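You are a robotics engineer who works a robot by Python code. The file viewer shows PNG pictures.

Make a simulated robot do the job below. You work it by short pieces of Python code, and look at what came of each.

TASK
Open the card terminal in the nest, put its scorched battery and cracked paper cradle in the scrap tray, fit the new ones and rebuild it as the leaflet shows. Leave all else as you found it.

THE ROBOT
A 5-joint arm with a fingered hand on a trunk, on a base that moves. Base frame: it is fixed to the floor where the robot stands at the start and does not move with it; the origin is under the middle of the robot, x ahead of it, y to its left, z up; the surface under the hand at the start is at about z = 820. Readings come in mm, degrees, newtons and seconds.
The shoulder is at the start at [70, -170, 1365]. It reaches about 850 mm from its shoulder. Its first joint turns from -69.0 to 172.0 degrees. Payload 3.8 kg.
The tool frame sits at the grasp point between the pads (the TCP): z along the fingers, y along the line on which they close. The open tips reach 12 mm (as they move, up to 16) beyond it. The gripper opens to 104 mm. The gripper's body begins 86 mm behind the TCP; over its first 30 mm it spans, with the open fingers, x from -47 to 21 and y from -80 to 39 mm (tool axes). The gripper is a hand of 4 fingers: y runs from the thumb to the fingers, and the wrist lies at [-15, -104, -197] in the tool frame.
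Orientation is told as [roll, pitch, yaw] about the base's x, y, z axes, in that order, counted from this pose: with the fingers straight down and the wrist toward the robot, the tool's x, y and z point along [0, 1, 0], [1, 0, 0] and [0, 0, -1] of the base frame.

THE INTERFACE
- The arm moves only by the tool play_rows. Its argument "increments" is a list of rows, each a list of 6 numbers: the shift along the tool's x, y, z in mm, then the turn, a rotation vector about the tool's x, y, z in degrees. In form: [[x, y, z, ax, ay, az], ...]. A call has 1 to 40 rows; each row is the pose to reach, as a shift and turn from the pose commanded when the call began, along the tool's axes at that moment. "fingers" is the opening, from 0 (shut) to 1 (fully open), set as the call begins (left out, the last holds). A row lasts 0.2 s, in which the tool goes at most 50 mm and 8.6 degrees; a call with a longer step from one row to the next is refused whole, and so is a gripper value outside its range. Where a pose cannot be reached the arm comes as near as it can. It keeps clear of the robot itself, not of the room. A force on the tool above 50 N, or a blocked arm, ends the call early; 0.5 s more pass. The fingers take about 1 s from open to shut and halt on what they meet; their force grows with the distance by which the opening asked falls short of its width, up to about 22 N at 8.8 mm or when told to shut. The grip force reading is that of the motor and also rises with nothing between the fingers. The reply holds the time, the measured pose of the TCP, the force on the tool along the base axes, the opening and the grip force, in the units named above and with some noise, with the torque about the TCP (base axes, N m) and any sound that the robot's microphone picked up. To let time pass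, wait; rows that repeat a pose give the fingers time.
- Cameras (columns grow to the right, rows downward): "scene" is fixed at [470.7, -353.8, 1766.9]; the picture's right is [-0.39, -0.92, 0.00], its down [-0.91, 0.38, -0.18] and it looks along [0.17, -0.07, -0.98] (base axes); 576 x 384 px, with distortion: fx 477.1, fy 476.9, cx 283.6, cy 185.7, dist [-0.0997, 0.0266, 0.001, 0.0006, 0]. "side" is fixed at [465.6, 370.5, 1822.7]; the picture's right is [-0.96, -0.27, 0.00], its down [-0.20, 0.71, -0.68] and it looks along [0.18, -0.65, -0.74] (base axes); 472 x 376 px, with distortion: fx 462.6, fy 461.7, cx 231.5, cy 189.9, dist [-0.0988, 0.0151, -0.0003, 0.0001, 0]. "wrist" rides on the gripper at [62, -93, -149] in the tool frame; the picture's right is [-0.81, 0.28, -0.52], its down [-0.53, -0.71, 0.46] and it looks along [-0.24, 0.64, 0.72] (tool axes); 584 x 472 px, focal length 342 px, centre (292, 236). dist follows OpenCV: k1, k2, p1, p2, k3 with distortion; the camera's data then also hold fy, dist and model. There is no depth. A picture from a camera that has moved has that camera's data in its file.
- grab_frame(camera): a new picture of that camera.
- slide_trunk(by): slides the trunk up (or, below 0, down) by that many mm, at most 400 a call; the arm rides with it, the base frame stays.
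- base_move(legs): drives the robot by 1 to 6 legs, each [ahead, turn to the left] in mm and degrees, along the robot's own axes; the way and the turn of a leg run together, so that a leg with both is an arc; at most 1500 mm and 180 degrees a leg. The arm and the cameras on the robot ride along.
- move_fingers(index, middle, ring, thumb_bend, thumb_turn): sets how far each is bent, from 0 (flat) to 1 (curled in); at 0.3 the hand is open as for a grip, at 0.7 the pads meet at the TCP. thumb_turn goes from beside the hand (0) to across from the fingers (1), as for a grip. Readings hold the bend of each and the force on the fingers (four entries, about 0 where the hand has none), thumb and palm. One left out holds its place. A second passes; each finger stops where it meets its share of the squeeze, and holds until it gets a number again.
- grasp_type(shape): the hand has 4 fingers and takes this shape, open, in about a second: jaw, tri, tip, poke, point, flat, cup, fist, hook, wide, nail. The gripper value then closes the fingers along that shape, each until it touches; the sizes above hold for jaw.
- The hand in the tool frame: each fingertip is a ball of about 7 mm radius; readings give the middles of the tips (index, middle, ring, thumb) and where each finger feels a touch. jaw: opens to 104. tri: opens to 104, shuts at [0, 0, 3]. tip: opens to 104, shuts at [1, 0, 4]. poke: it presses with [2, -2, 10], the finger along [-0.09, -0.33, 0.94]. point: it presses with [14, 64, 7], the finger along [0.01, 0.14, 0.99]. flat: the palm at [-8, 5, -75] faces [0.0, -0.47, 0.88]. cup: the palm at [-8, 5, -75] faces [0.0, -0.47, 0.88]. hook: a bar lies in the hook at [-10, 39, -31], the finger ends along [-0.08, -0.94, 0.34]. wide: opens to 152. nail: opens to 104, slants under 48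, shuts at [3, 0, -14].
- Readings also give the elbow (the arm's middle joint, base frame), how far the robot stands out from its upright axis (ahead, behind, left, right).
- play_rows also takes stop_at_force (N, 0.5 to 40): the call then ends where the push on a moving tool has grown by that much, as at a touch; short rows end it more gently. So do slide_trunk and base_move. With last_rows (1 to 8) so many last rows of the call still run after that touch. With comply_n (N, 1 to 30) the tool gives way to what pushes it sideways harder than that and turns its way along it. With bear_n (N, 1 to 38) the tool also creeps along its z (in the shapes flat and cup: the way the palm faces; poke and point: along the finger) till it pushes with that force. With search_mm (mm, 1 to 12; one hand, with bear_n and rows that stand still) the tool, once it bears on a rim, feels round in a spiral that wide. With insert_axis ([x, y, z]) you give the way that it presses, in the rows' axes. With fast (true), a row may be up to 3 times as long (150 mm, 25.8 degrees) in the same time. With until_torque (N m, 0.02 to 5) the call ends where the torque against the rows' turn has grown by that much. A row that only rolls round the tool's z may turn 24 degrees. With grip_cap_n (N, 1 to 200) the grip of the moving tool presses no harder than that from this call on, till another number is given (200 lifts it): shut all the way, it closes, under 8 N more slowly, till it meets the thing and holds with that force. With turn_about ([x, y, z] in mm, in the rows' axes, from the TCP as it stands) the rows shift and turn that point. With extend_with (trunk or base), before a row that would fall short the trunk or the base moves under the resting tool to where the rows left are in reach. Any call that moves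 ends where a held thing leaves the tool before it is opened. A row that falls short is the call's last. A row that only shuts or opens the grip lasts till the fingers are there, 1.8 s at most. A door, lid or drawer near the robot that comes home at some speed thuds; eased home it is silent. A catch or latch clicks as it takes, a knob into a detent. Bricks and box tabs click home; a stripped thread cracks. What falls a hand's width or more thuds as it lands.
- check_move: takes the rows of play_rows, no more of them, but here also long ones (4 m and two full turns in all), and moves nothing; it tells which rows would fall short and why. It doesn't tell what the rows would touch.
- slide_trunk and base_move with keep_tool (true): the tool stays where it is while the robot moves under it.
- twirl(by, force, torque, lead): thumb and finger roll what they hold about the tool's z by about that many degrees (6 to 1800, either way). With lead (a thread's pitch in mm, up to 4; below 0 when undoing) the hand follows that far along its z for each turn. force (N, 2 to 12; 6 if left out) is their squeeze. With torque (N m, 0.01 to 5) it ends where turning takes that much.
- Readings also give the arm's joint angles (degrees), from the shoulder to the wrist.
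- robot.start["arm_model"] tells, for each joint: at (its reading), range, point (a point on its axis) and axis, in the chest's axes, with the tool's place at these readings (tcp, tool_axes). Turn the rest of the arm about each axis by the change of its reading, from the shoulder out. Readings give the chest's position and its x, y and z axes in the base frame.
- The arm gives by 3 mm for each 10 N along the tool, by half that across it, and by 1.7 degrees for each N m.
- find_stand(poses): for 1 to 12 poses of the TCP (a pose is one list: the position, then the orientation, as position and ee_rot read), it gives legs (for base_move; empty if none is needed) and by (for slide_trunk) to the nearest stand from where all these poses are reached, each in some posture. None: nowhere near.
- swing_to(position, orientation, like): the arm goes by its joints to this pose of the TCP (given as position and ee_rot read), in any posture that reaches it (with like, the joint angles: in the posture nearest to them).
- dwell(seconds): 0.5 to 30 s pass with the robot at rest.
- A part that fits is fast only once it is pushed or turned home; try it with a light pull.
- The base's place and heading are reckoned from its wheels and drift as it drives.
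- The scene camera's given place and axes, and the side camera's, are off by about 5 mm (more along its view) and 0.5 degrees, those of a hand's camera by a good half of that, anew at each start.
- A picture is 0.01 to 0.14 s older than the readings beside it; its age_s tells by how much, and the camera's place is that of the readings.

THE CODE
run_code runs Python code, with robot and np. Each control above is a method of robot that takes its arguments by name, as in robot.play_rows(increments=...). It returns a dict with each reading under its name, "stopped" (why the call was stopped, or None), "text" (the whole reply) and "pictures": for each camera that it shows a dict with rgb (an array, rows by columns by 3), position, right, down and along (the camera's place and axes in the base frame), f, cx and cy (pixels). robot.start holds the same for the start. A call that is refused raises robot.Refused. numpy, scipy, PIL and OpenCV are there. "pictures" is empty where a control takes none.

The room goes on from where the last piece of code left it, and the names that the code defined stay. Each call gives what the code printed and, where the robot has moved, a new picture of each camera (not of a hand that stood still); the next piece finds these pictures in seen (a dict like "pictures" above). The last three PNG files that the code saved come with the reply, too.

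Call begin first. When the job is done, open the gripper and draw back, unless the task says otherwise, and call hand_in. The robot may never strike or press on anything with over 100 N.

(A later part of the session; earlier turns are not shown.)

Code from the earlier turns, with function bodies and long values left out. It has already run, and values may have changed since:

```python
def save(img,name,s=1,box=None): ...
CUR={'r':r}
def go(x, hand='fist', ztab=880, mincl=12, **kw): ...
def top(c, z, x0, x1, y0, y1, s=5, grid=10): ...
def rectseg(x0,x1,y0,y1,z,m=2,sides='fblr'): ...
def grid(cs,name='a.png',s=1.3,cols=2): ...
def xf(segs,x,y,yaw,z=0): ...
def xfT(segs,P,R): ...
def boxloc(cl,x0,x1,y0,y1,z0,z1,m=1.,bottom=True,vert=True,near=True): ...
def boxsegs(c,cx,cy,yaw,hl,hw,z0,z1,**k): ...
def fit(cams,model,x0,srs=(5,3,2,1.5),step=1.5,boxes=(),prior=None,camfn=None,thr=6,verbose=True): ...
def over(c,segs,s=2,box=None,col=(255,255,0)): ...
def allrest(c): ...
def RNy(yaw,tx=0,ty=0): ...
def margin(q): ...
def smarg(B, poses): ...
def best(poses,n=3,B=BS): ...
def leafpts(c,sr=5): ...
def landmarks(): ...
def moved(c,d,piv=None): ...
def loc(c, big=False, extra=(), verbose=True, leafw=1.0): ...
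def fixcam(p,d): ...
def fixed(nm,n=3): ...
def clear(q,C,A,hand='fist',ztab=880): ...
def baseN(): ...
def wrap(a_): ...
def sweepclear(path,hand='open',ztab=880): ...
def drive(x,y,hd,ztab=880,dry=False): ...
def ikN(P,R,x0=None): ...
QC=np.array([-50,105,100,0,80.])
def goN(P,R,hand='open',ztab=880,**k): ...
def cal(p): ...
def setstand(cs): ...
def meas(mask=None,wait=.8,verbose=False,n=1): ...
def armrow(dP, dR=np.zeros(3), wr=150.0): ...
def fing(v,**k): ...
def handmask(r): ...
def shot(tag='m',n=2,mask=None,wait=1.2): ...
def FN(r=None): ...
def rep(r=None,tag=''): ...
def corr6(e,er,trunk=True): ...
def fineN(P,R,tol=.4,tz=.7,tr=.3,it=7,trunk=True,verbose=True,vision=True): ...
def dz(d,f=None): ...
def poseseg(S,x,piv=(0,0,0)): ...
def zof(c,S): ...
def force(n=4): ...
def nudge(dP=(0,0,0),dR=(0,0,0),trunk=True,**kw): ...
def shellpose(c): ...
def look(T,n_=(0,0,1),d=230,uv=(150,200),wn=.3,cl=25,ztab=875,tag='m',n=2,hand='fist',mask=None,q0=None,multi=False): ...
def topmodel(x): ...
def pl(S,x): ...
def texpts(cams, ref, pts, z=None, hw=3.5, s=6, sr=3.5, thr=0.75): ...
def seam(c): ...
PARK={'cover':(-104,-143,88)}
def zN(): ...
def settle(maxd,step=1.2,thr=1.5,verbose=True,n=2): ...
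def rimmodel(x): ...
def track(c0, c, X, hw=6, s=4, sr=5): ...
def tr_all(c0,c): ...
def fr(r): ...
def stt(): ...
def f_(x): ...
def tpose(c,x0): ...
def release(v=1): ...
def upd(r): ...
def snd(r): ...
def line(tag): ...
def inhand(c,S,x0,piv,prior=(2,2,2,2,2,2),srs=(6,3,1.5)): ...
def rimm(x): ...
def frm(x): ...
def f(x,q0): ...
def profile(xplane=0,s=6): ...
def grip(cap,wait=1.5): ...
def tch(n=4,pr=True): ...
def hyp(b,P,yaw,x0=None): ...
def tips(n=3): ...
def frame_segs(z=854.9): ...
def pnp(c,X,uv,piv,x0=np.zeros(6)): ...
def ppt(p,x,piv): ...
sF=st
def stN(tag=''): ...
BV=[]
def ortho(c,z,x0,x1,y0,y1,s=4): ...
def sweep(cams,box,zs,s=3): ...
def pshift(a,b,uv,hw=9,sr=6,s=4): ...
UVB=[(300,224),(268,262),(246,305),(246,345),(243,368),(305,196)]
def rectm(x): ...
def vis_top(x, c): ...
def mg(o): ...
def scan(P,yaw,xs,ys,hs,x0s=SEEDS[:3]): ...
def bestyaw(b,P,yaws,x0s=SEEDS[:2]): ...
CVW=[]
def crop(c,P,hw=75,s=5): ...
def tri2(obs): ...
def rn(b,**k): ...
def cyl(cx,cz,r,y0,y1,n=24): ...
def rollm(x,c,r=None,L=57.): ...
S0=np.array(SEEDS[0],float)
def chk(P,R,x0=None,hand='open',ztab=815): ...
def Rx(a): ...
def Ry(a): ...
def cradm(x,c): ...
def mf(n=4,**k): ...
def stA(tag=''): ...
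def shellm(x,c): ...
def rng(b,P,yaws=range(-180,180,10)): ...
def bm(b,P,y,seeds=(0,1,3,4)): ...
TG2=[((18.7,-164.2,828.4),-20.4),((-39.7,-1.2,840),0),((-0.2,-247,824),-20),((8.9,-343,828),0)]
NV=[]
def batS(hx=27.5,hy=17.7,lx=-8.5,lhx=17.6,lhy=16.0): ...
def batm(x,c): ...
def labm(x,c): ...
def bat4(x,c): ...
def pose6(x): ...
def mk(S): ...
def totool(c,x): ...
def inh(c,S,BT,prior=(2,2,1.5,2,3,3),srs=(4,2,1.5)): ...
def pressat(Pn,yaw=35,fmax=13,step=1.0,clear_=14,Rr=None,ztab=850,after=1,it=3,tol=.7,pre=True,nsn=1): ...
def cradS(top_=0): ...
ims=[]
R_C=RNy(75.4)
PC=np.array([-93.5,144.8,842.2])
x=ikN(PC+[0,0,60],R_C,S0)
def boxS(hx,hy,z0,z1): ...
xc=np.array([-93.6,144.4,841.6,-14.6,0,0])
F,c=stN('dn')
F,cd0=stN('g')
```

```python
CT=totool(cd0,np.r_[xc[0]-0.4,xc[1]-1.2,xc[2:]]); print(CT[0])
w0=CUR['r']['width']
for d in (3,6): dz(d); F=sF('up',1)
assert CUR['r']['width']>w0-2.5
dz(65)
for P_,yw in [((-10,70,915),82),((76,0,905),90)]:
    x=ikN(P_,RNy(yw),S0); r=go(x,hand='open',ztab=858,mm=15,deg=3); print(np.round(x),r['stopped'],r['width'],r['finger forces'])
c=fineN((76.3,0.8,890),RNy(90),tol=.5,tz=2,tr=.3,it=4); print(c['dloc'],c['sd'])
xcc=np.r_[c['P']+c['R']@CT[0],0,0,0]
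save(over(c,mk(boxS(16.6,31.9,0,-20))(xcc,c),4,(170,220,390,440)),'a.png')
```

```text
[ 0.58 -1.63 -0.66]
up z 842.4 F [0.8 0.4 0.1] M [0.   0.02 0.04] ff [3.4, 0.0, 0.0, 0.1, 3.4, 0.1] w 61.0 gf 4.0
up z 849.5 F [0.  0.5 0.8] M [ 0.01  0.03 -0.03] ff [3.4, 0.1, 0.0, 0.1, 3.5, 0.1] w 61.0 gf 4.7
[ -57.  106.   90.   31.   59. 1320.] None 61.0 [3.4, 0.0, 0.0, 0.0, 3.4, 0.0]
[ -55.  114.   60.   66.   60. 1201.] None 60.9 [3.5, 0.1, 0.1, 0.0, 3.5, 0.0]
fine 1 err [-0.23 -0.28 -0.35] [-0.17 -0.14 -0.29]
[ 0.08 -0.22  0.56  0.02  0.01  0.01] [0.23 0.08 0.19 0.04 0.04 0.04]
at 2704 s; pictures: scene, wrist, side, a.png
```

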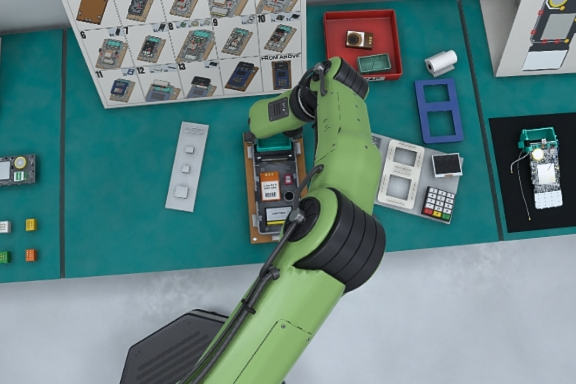

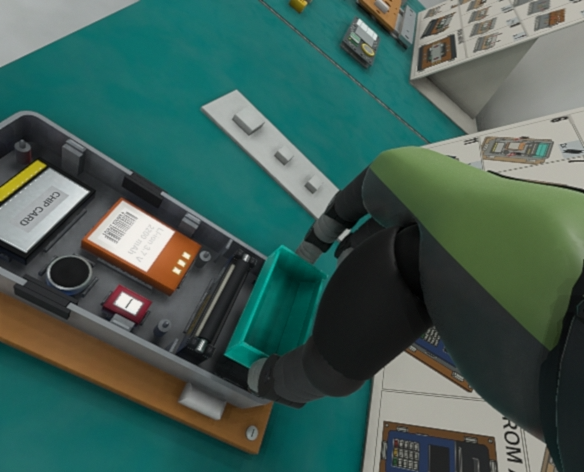

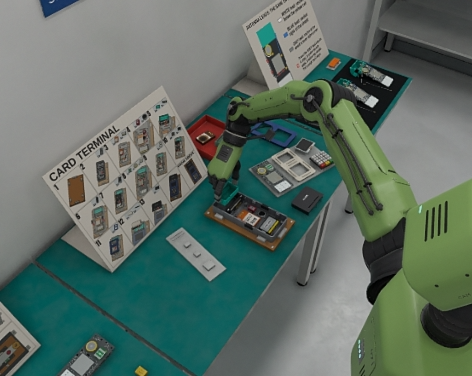

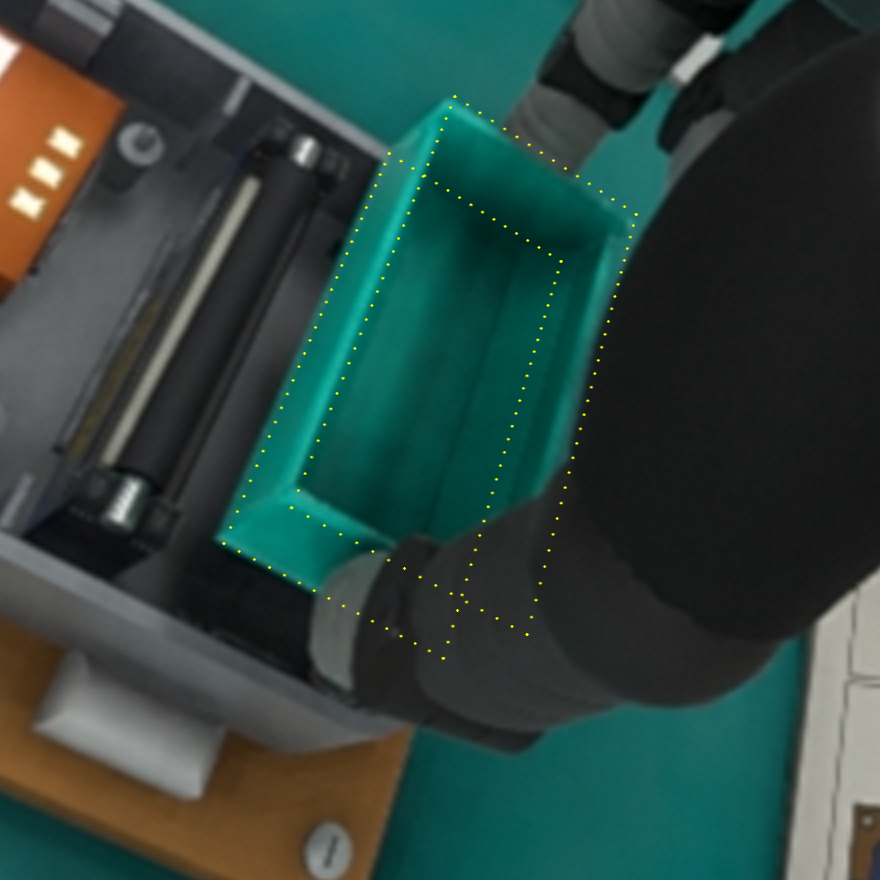

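```python
SC=[([-16.6,-30,-20],[-16.6,30,-20]),([-15.5,-31.9,-20],[-2,-31.9,-20]),([-15,31.9,0],[14,31.9,0]),([-14,-29.5,0],[-3,-29.5,0]),([-15,-27,-3],[-15,27,-3]),([-16.6,31.9,-18],[-16.6,31.9,-3])]
CT=(CT[0],c['R'].T@np.eye(3))
xcc=inh(c,SC,CT,prior=(2,2,1,2,2,2)); CT=totool(c,xcc); print(CT[0])
xs=fit([c],shellm,[0,0,0],srs=(3,2,1.5))
save(over(c,mk(SC)(xcc,c),4,(170,220,390,440)),'a.png')
print(tips(3), tch(3))
```

```text
fit [ 74.56  -1.2  889.85  -0.68  -0.24  -0.45] n 98 mad 0.06 inl 1.00 sd [0.14 0.19 0.43 0.13 0.34 0.24]
[ 1.5  -1.73 -0.2 ]
fit [ 0.   0.3 -0.1] n 361 mad 0.11 inl 0.93 sd [0.11 0.02 0.03]
bend [0.47, 0.98, 1.0, 0.46, 1.0] idx [-0.5 35.6  3.9] mid [ -7.6  -3.5 -55. ] ring [-24.9  -6.1 -61.8] thb [ -0.7 -39.1   3.5]
   idx tip [-0.5 35.6  3.9] touch [-0.4 30.9  4.1] d [ 0.1 -4.7  0.2] f 3.6
   thb tip [ -0.8 -39.2   3.5] touch [ -0.7 -33.2   3. ] d [ 0.1  6.1 -0.5] f 3.6
   w 60.9 gf 3.8 z 889.9 F [-0.3  1.  -0.1]
[[ -0.5  35.6   3.9]
 [ -7.6  -3.5 -55. ]
 [-24.9  -6.1 -61.8]
 [ -0.7 -39.1   3.5]] (array([[ -0.37,  30.9 ,   4.1 ],
       [   nan,    nan,    nan],
       [   nan,    nan,    nan],
       [ -0.73, -33.17,   2.97]]), array([[ -0.5 ,  35.6 ,   3.9 ],
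       [ -7.6 ,  -3.5 , -55.  ],
       [-24.9 ,  -6.1 , -61.8 ],
       [ -0.83, -39.23,   3.5 ]]), array([3.6 , 0.  , 0.  , 0.07, 3.63, 0.  ]))
at 2707 s; pictures: scene, wrist, side, a.png
```

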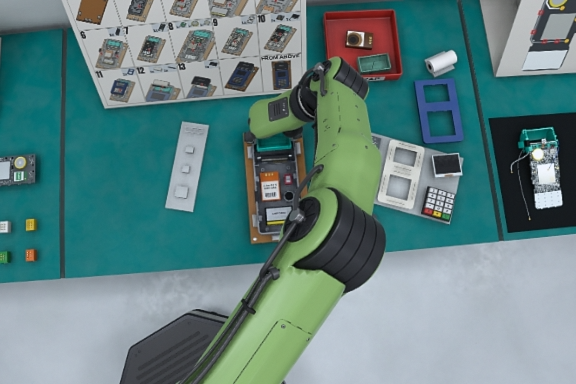

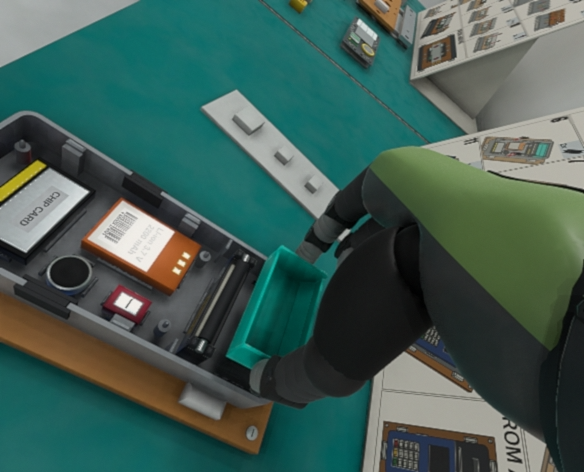

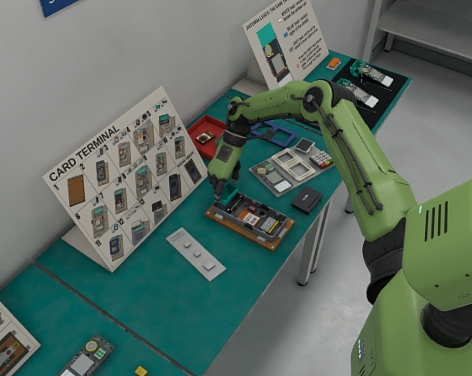

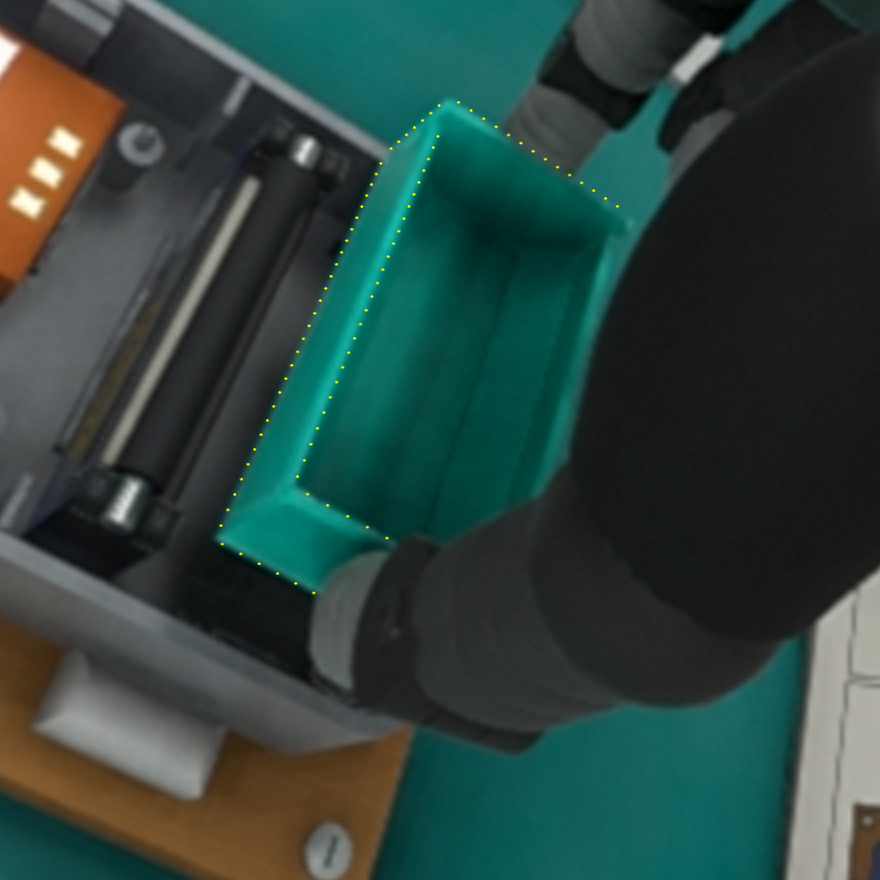

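```python
R_CS=RNy(90.3)
c=fineN((77.0,1.7,884),R_CS,tol=.4,tz=1.5,tr=.3,it=4)
for d in (5,5): dz(-d); F=sF('dn',1)
c=fineN((77.0,1.7,872),R_CS,tol=.3,tz=1.5,tr=.3,it=5)
xcc=inh(c,SC,CT,prior=(1,1,.3,1,1,1)); xs=fit([c],shellm,[0,0,0],srs=(3,2,1.5))
F=settle(7,1.1,1.0)
F,c=stN('dn'); xcc=inh(c,SC,CT,prior=(1,1,.3,1,1,1)); xs=fit([c],shellm,[0,0,0],srs=(3,2,1.5))
```

```text
fine 2 err [0.21 0.28 0.28] [ 0.13  0.08 -0.21]
dn z 879.3 F [0.8 0.2 0.5] M [ 0.02 -0.02  0.  ] ff [3.4, 0.1, 0.1, 0.0, 3.6, 0.1] w 60.9 gf 3.9
dn z 874.1 F [ 0.5 -0.   0. ] M [-0.    0.01  0.01] ff [3.4, 0.0, 0.0, 0.0, 3.6, 0.1] w 60.9 gf 5.0
fine 2 err [-0.04  0.23 -0.74] [ 0.08 -0.04  0.01]
fit [ 75.96   0.31 871.45   0.74  -0.1   -0.91] n 99 mad 0.08 inl 0.95 sd [0.06 0.1  0.14 0.13 0.28 0.22]
fit [0.28 0.21 0.01] n 344 mad 0.12 inl 0.91 sd [0.12 0.02 0.03]
settle 869.4:0.3 870.1:-0.1 868.3:-0.6 868.9:0.7 868.8:3.4 F [-0.06  0.35  3.4   0.11  0.01  0.  ]
dn z 868.7 F [-0.5  0.1  3. ] M [ 0.12 -0.    0.  ] ff [6.4, 0.1, 0.0, 0.0, 3.5, 0.1] w 60.9 gf 4.4
    P [ 76.7   2.  868.1] touch [[76.0, 37.3, 859.9], [76.9, -31.5, 864.8]] tips [[77.1, 37.6, 864.2], [77.6, -36.3, 865.4]]
fit [ 75.53   0.31 868.34   0.12  -0.03  -0.64] n 98 mad 0.06 inl 0.95 sd [0.06 0.1  0.14 0.13 0.26 0.22]
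fit [-0.26  0.42 -0.03] n 336 mad 0.13 inl 0.96 sd [0.13 0.02 0.03]
at 2726 s; pictures: scene, wrist, side
```

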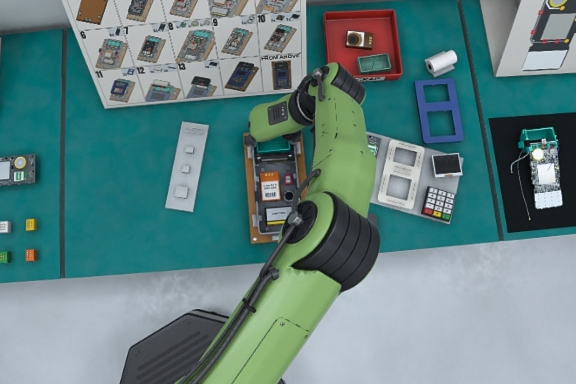

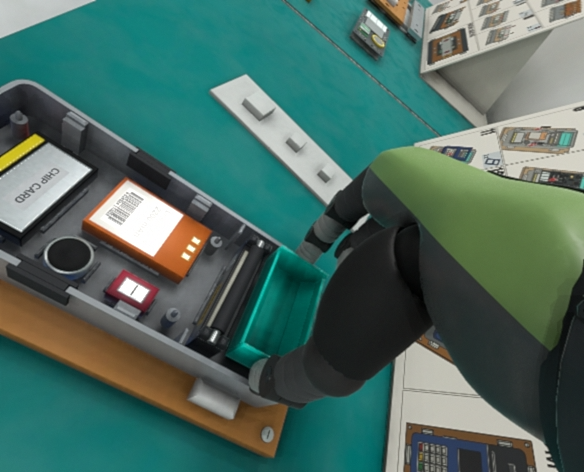

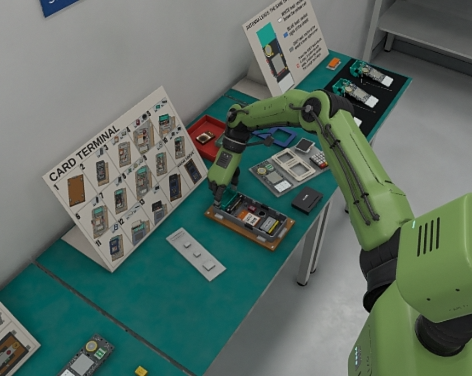

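```python
dz(1.2); F=sF('up')
if F[2]>1: dz(1.0); F=sF('up')
c=meas(); xcc=inh(c,SC,CT,prior=(1,1,.3,1,1,1))
release(0.70); dz(30)
c=meas()
SC2=[([-15,31.9,0],[14,31.9,0]),([-14,-29.5,0],[10,-29.5,0]),([-14,-31.9,0],[10,-31.9,0]),([-15,-27,-3],[-15,27,-3]),([16.8,-20,-3],[16.8,27,-3])]
xcc=fit([c],mk(SC2),[75.5,0.3,853.5,0,0,0],srs=(4,2,1.5),prior=[2,2,1,2,2,2])
save(np.hstack([over(c,mk(boxS(16.8,31.9,0,0))([75.7,0.3,853.5,0,0,0],c),5,(160,260,330,430)),over(c,mk(SC2)(xcc,c),5,(160,260,330,430))]),'a.png')
```

```text
up z 868.9 F [0.2 0.5 0.9] M [ 0.04 -0.   -0.01] ff [4.5, 0.0, 0.0, 0.1, 3.5, 0.1] w 61.0 gf 3.8
fit [ 75.32   0.21 868.41  -0.23  -0.16  -0.38] n 100 mad 0.08 inl 1.00 sd [0.06 0.11 0.14 0.13 0.27 0.22]
released w 73.9 [0.0, 0.0, 0.0, 0.1, 0.0, 0.0] []
fit [ 74.82   0.24 854.16  -0.29  -0.25  -2.17] n 101 mad 0.21 inl 1.00 sd [0.14 0.23 0.45 0.26 0.43 0.71]
at 2731 s; pictures: scene, wrist, side, a.png
```

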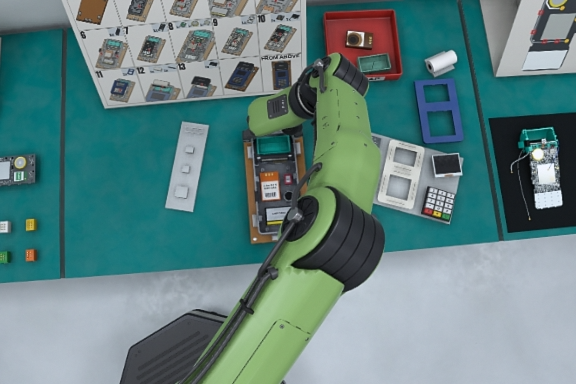

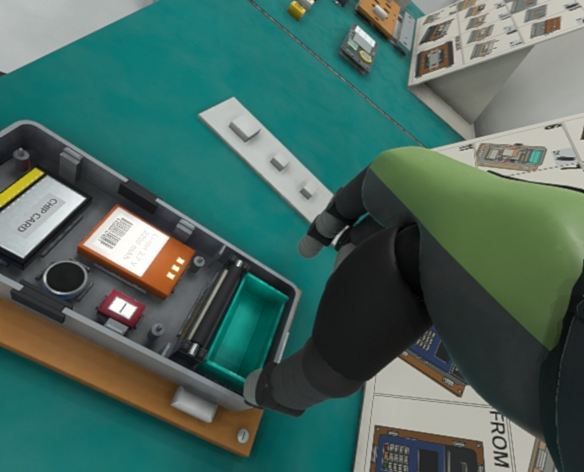

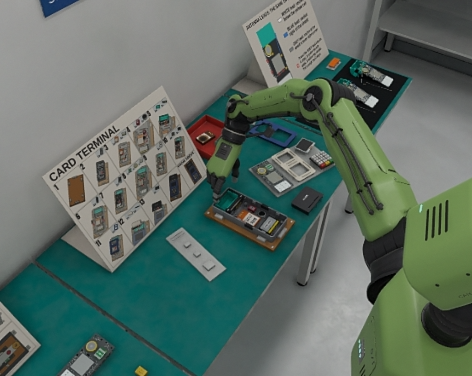

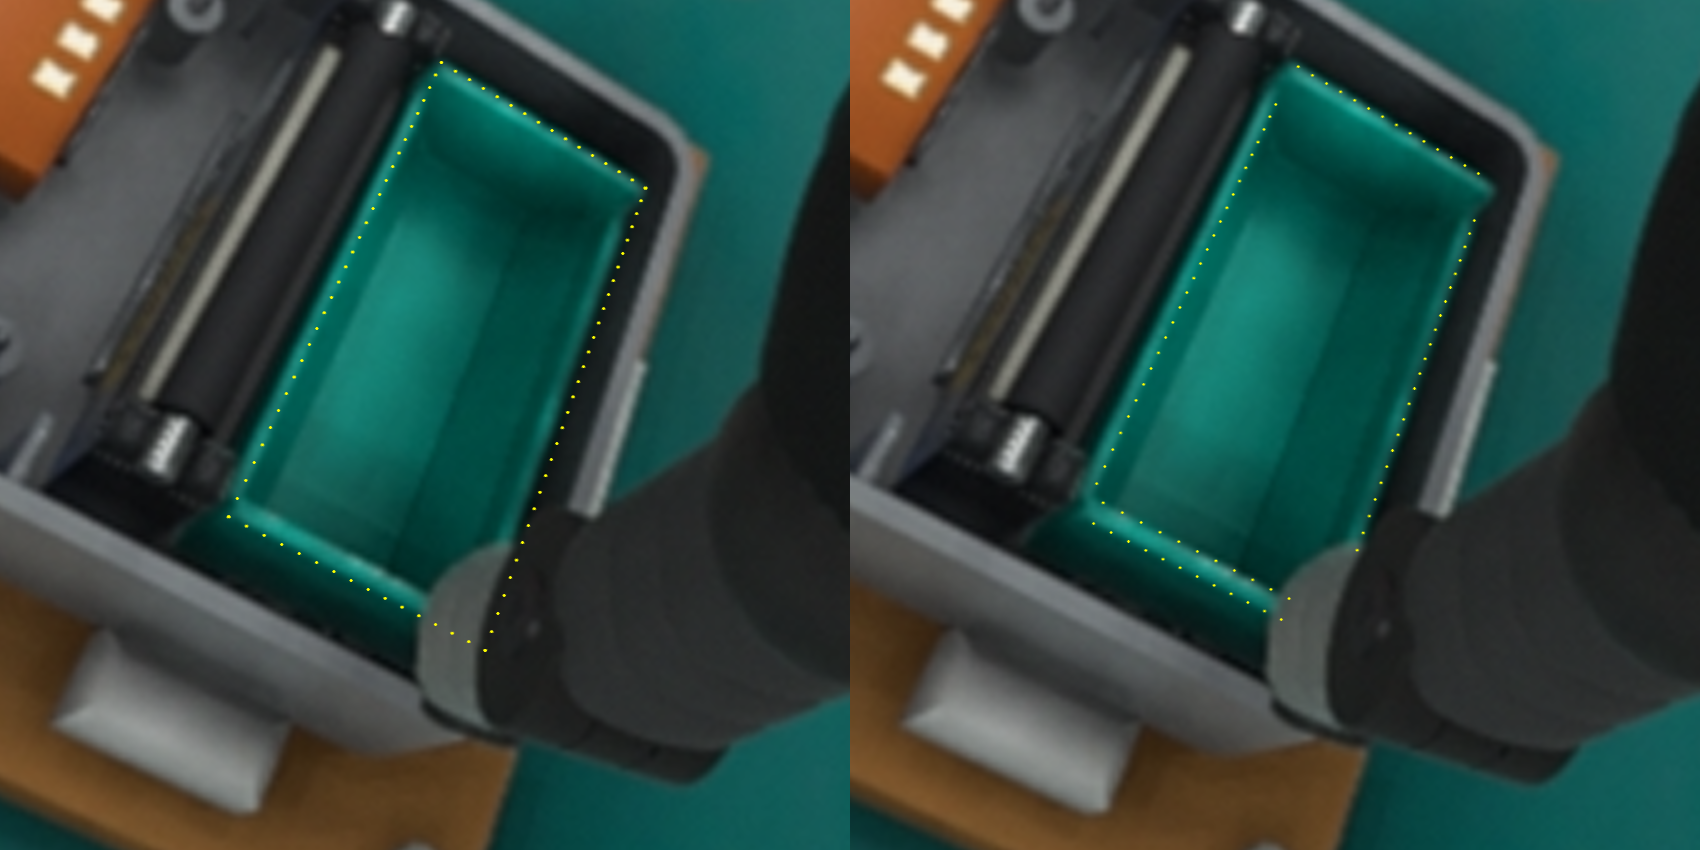

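```python
upd(robot.grasp_type(shape='poke')); upd(robot.dwell(seconds=1)); T=tips(); TP=T[0].copy()
pressat((76.5,-5,836),yaw=88,clear_=28,fmax=7,tol=.6,it=3,pre=False,dmax=4.5)
```

```text
bend [0.71, 0.93, 0.95, 1.0, 1.0] idx [3.8 0.1 3.1] mid [ -9.1  -4.2 -46.9] ring [-25.   -6.6 -55.2] thb [  6.1  -3.6 -41. ]
chk ([-54.7, 113.2, 59.0, 66.1, 62.0, 1136.3], 11.3, [17.6, 'table'])
  NOTE {'heard': 'snap'}
0.5:-0.1 0.1:0.4 -0.4:2.5 -0.2:3.1 [{'heard': 'snap'}] -0.3:5.7 F [-0.2 -0.7  5.7] touch [[75.7, -1.4, 835.0], None, None, None]
at 2752 s; pictures: scene, wrist, side
```

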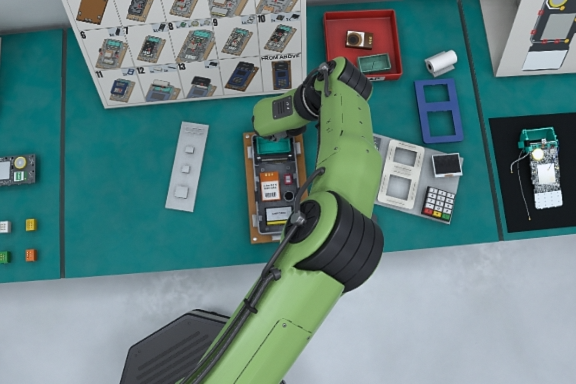

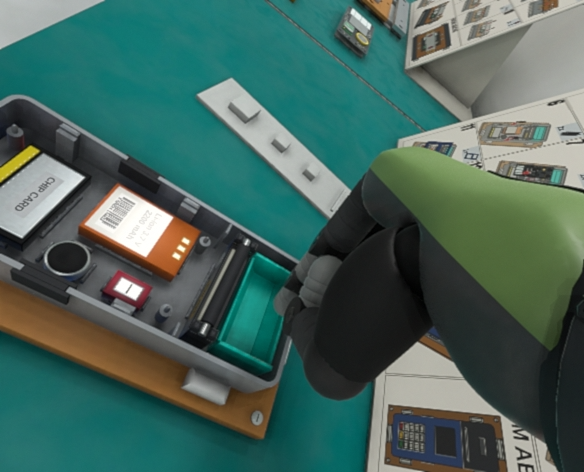

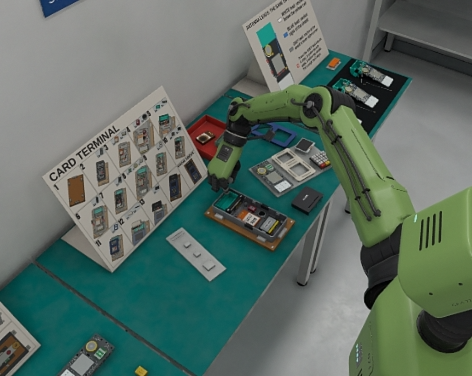

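```python
dz(40); upd(robot.grasp_type(shape='fist'))
for k,v in PARK.items():
    print(k,{a:(np.round(b,2).tolist() if isinstance(b,np.ndarray) else ('pic' if isinstance(b,dict) else b)) for a,b in v.items()} if isinstance(v,dict) else v)
TG3=TG2+[((-23,0,845),0),((5,0,851),0)]
R_=[]
for bx in (-470,-490,-510):
  for by in (150,190,230,270,310):
    for hd in (10,15,20,25,30,35,40):
        b=np.array([bx,by,hd],float); m=[bm(b,P,y) for P,y in TG3]; R_.append((min(m),b,m))
R_.sort(key=lambda t:-t[0])
for r_ in R_[:8]: print(r_[1],np.round(r_[2]))
print([round(bm(baseN(),P,y)) for P,y in TG3])
```

```text
cover (array([-103.79, -143.16,  834.46]), array([[-1.  ,  0.04,  0.  ],
       [ 0.04,  1.  ,  0.01],
       [-0.  ,  0.01, -1.  ]]))
top (array([  87.5 , -345.76,  832.19]), array([[-1.,  0.,  0.],
       [ 0.,  1.,  0.],
       [-0.,  0., -1.]]))
keypad {'P': [-66.52, -312.85, 845.43], 'R': [[-0.94, 0.34, 0.0], [0.34, 0.94, -0.0], [-0.0, 0.0, -1.0]], 'c': 'pic', 'seat': [-58.54, 0.4, 868.52], 'c_open': 'pic'}
display {'seat': [4.2, -2.2, 851.5], 'c_seat': 'pic', 'P': [8.86, -342.9, 828.41], 'R': [[0.0, 1.0, 0.01], [1.0, -0.0, -0.01], [-0.01, 0.01, -1.0]], 'c': 'pic', 'c_up': 'pic'}
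frame {'P': [6.86, -250.92, 825.05], 'R': [[0.35, 0.94, -0.01], [0.94, -0.35, 0.0], [-0.0, -0.01, -1.0]], 'c': 'pic', 'x': [30.14, -247.44, -20.56, 0.51, -0.21, -18.91]}
board {'seat': [-39.75, -1.23, 840.26], 'seatR': [[-0.0, 1.0, 0.0], [1.0, 0.0, 0.0], [0.0, 0.0, -1.0]], 'c_seat': 'pic', 'P': [18.67, -164.25, 828.42], 'R': [[0.35, 0.94, 0.0], [0.94, -0.35, -0.0], [-0.0, 0.0, -1.0]], 'c': 'pic', 'c_up': 'pic'}
roll {'seat_fit': [77.6, 0.82, 848.82, 0.06, 13.94, 57.66], 'seat': [78.1, 1.4, 864.2], 'R': [[-1.0, 0.0, 0.0], [0.0, 1.0, 0.03], [0.0, 0.03, -1.0]], 'c_seat': 'pic', 'c_air': 'pic', 'P': [231.44, -363.86, 853.02], 'Rp': [[-0.93, -0.36, -0.01], [-0.36, 0.93, 0.03], [-0.01, 0.03, -1.0]], 'c_park': 'pic'}
[-470.  310.   25.] [11. 12. 13. 13. 18. 15.]
[-470.  270.   25.] [10. 19. 14. 14. 17. 13.]
[-510.  310.   30.] [ 9. 12. 11.  9. 17. 14.]
[-470.  230.   25.] [ 8. 17. 14. 15. 14. 10.]
[-490.  310.   25.] [ 8. 18. 11. 12. 16. 13.]
[-470.  310.   20.] [ 8. 16. 10. 12. 14. 12.]
[-510.  270.   30.] [ 8. 18. 12. 14. 16. 12.]
[-490.  270.   25.] [ 7. 17. 11. 13. 14. 11.]
[3, 13, 7, 11, 11, 9]
at 2754 s; pictures: scene, wrist, side
```

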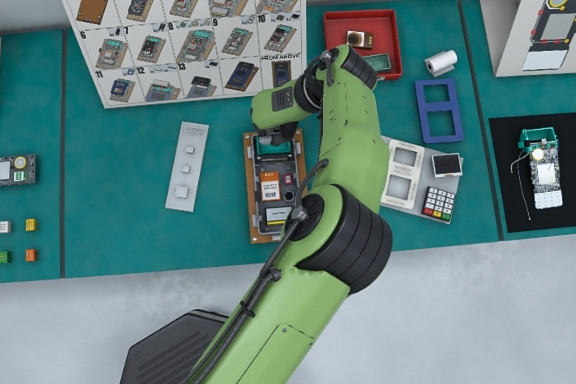

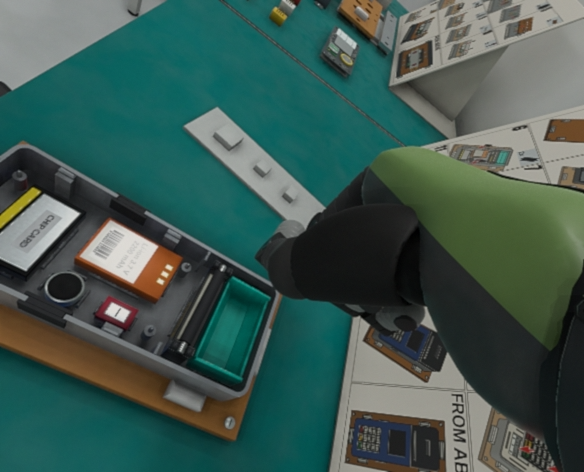

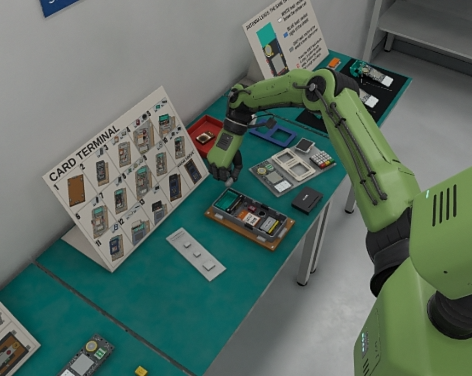

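```python
go(np.r_[QC,1400]); drive(-474,318,25.5)
x=ikN((-20,40,1000),RNy(30),S0); print(x); go(x)
c=loc(shot(),big=True); setstand([c])
c=loc(shot(),big=True); setstand([c]); print(baseN())
IV6=[]
for T,n_,d,uv in [((-20,0,845),(-0.1,0,1),200,(150,200)),((-10,0,845),(0,0.4,1),200,(150,200))]:
    c=look(T,n_,d,uv=uv,ztab=875,wn=.5); c=loc(c); IV6.append(c)
BP=[]
for T,n_,d,uv in [((15,-165,835),(-0.1,0,1),190,(150,200)),((15,-165,835),(-0.1,0.5,1),190,(150,200))]:
    c=look(T,n_,d,uv=uv,ztab=870,wn=.5); c=loc(c); BP.append(c)
grid(IV6+BP,'a.png',1.5)
```

```text
legs [[0.0, -1.85], [70.2, 0.0], [0.0, 0.75]] clear [106.4, 'leaf']
base [-472.24  318.39   25.63] None []
None
Traceback (most recent call last):
  File "code265", line 2, in <module>
    x=ikN((-20,40,1000),RNy(30),S0); print(x); go(x)
                                               ~~^^^
  File "code10", line 17, in go
    C,A=chest();qa=q5();zs=sorted(set([max(C[2],x[5]),C[2],x[5]]+[min(1485,max(C[2],x[5])+k) for k in (40,80,150,250)]),key=lambda z:abs(z-C[2])+abs(z-x[5]))
                                                ~^^^
TypeError: 'NoneType' object is not subscriptable
at 2763 s; pictures: scene, wrist, side
```

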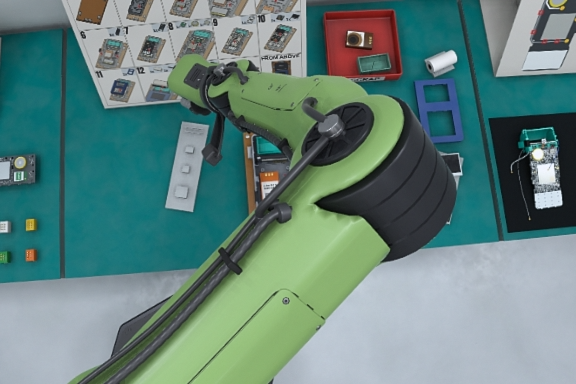

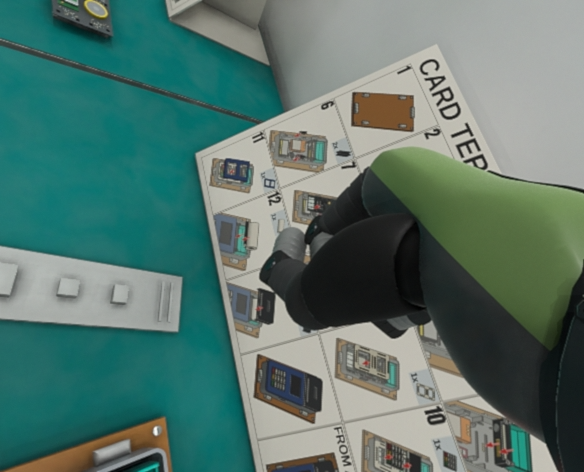

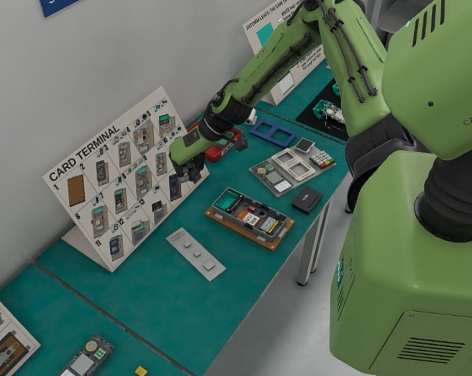

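```python
c=loc(shot(),big=True); setstand([c])
x=ikN((-20,40,950),RNy(20),S0); print(x); go(x)
c=loc(shot(),big=True); setstand([c])
c=loc(shot(),big=True); setstand([c]); print(baseN())
IV6=[]
for T,n_,d,uv in [((-20,0,845),(-0.1,0,1),200,(150,200)),((-10,0,845),(0,0.4,1),200,(150,200))]:
    c=look(T,n_,d,uv=uv,ztab=875,wn=.5); c=loc(c); IV6.append(c)
BP=[]
for T,n_,d,uv in [((15,-165,835),(-0.1,0,1),190,(150,200)),((15,-165,835),(-0.1,0.5,1),190,(150,200))]:
    c=look(T,n_,d,uv=uv,ztab=870,wn=.5); c=loc(c); BP.append(c)
grid(IV6+BP,'a.png',1.5)
```

```text
loc [-0.   -1.25  0.05  0.    0.01 -0.09] edges 152 mad 0.15 leaf 83 mad 0.05 sd [0.21 0.14 0.18]
stand 6 shift [ 0.49  0.97 -0.05] yaw 0.09 res [[0.0, 0.0, 0.0]]
[ -51.93   70.3   104.17  -17.71   74.69 1455.01]
loc [-0.13  1.13  0.16 -0.01  0.   -0.03] edges 305 mad 0.11 leaf 132 mad 0.04 sd [0.14 0.11 0.14]
stand 6 shift [-0.2  -1.11 -0.16] yaw 0.03 res [[0.0, 0.0, 0.0]]
loc [ 0.18 -0.    0.   -0.01  0.   -0.  ] edges 305 mad 0.12 leaf 132 mad 0.04 sd [0.14 0.11 0.14]
stand 6 shift [-0.17  0.06 -0.  ] yaw 0.00 res [[0.0, 0.0, 0.0]]
[-473.33  318.91   25.5 ]
look [ -53.33   79.4    93.23   -5.47   28.66 1394.49] [-1.27  0.06  1.77 18.78  5.24  5.78] [23.8, 'table']
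loc [-0.19 -0.15  0.18 -0.03  0.05 -0.02] edges 280 mad 0.09 leaf 82 mad 0.08 sd [0.14 0.07 0.13]
look [ -62.     88.47  107.72  -46.87   73.82 1376.21] [-1.64 -0.41 -0.   25.51  1.33  3.53] [24.7, 'table']
loc [-0.16 -0.24  0.37 -0.    0.05 -0.02] edges 210 mad 0.11 leaf 56 mad 0.06 sd [0.16 0.09 0.12]
look [ -51.16   77.41   81.16  -11.37    9.07 1386.11] [ -1.48   7.25  11.67  17.57 -11.95   7.08] [21.3, 'table']
loc [ 0.41 -0.09  0.16  0.01  0.01 -0.01] edges 201 mad 0.17 leaf 31 mad 0.06 sd [0.11 0.08 0.17]
look [ -52.45   80.03   81.63  -26.41   39.42 1368.84] [11.86 -3.85  4.12 22.43  0.39  4.36] [23.1, 'table']
loc [-0.22 -0.7  -0.08  0.   -0.    0.01] edges 118 mad 0.27 leaf 14 mad 0.07 sd [0.25 0.1  0.19]
at 2792 s; pictures: scene, wrist, side, a.png
```

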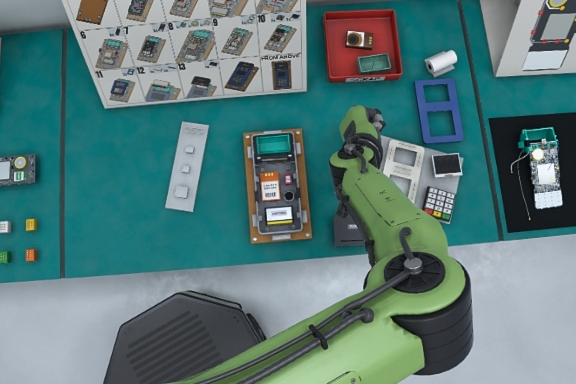

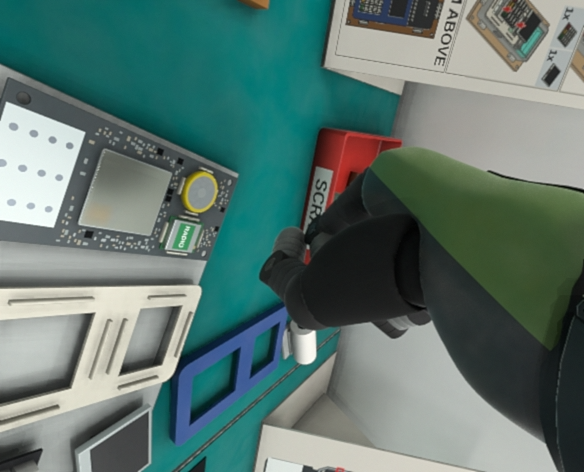

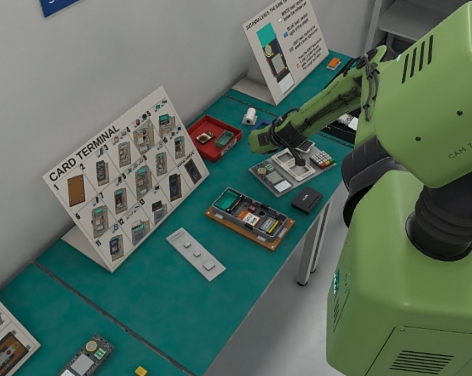

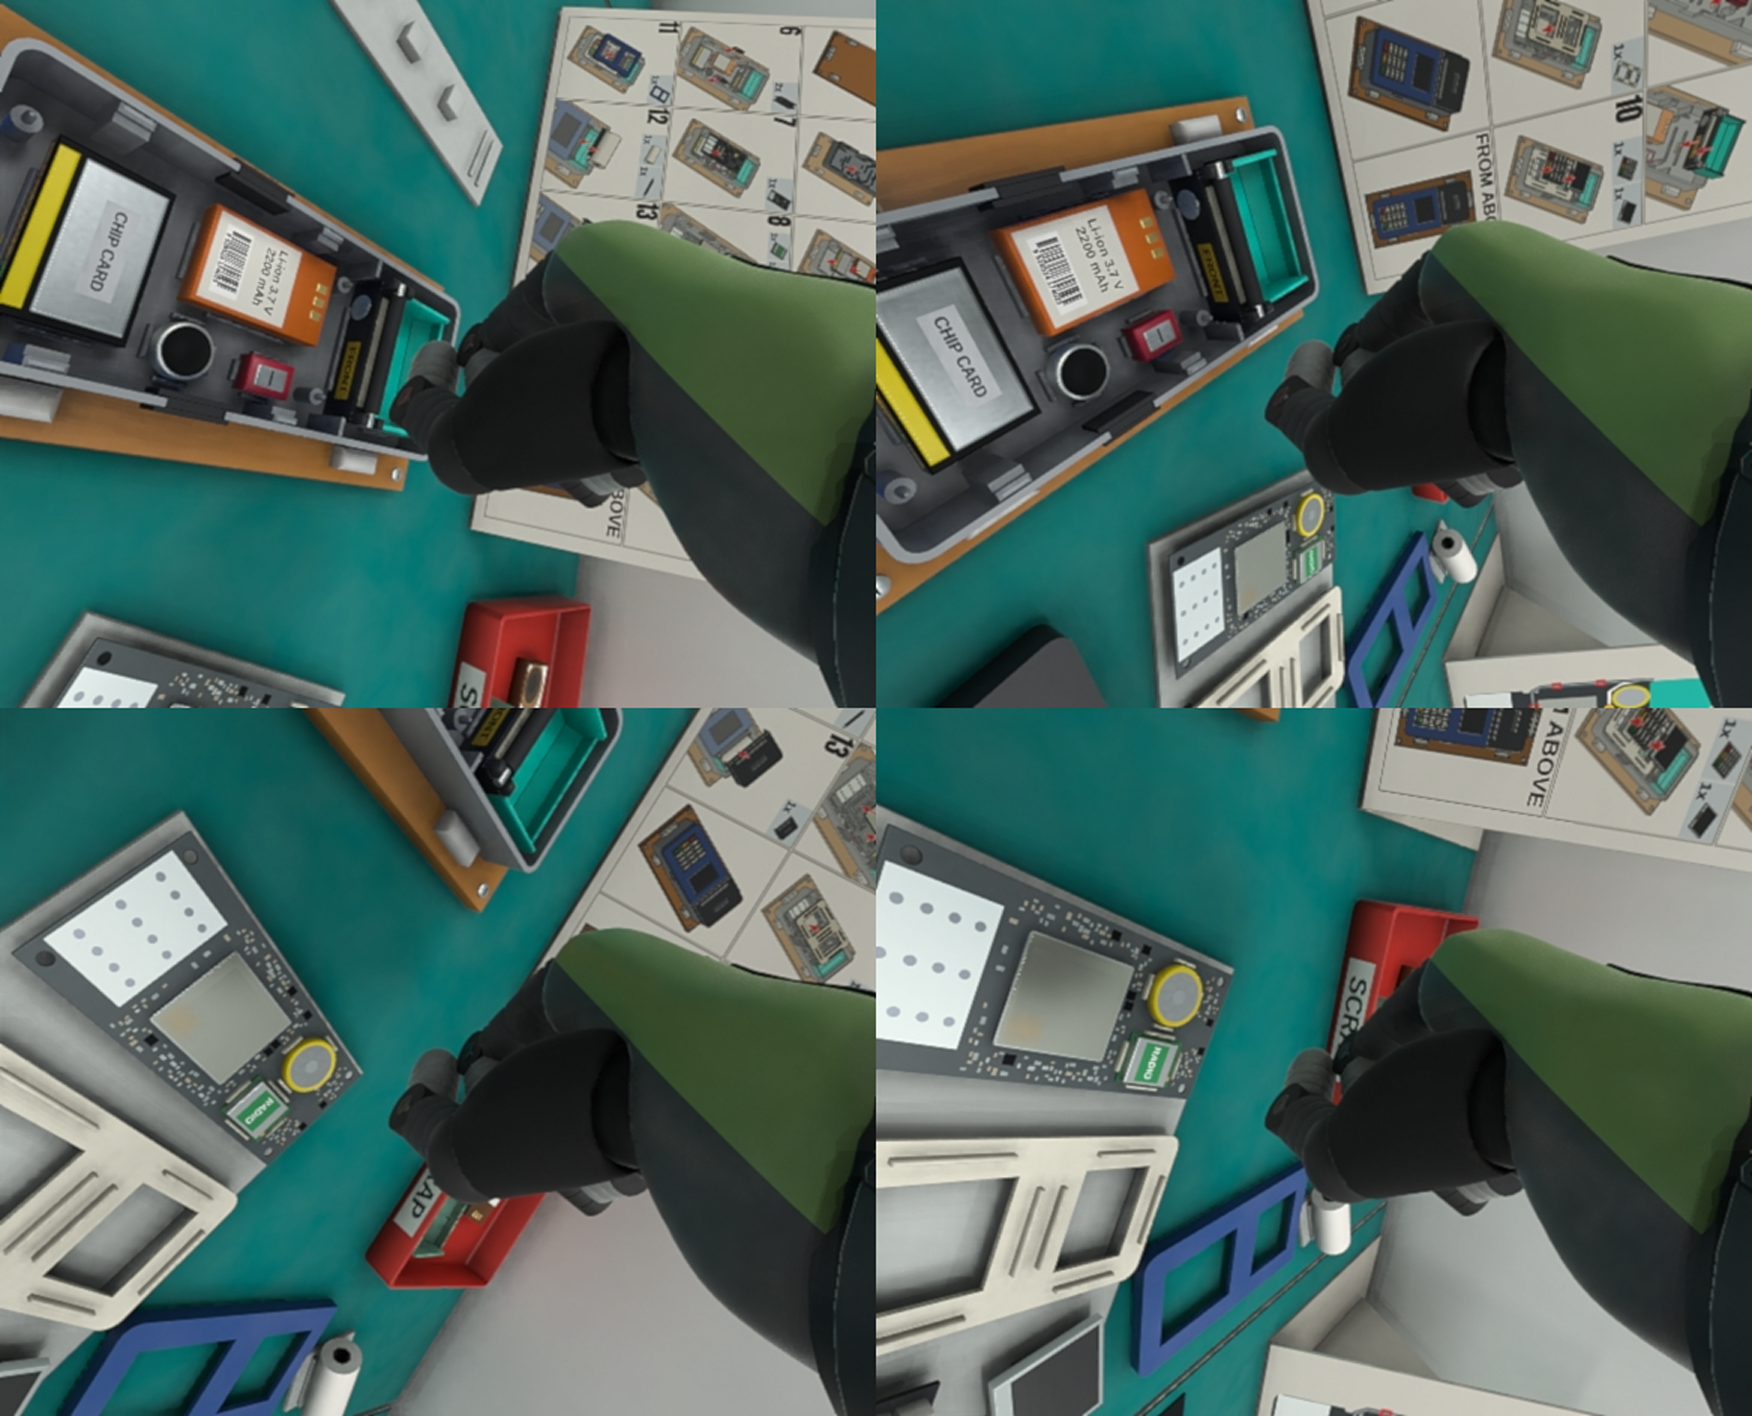

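```python
print(len(BV),[np.round(c['position']) for c in BV],UVB)
save(np.hstack([top(c,847.3,-100,45,-45,45,6,10) for c in BV[:3]]),'a.png')
grid([PARK['board']['c_seat'],PARK['board']['c']],'b.png',1.5)
save(np.hstack([top(IV6[k],845.7,-100,45,-45,45,6,10) for k in (0,1)]),'c.png')
```

```text
5 [array([-115.,  -42., 1019.]), array([ -97.,  -46., 1018.]), array([ -36.,  -91., 1005.]), array([ -72., -100., 1016.]), array([ -73.,   50., 1042.])] [(300, 224), (268, 262), (246, 305), (246, 345), (243, 368), (305, 196)]
at 2792 s; pictures: a.png, b.png, c.png
```

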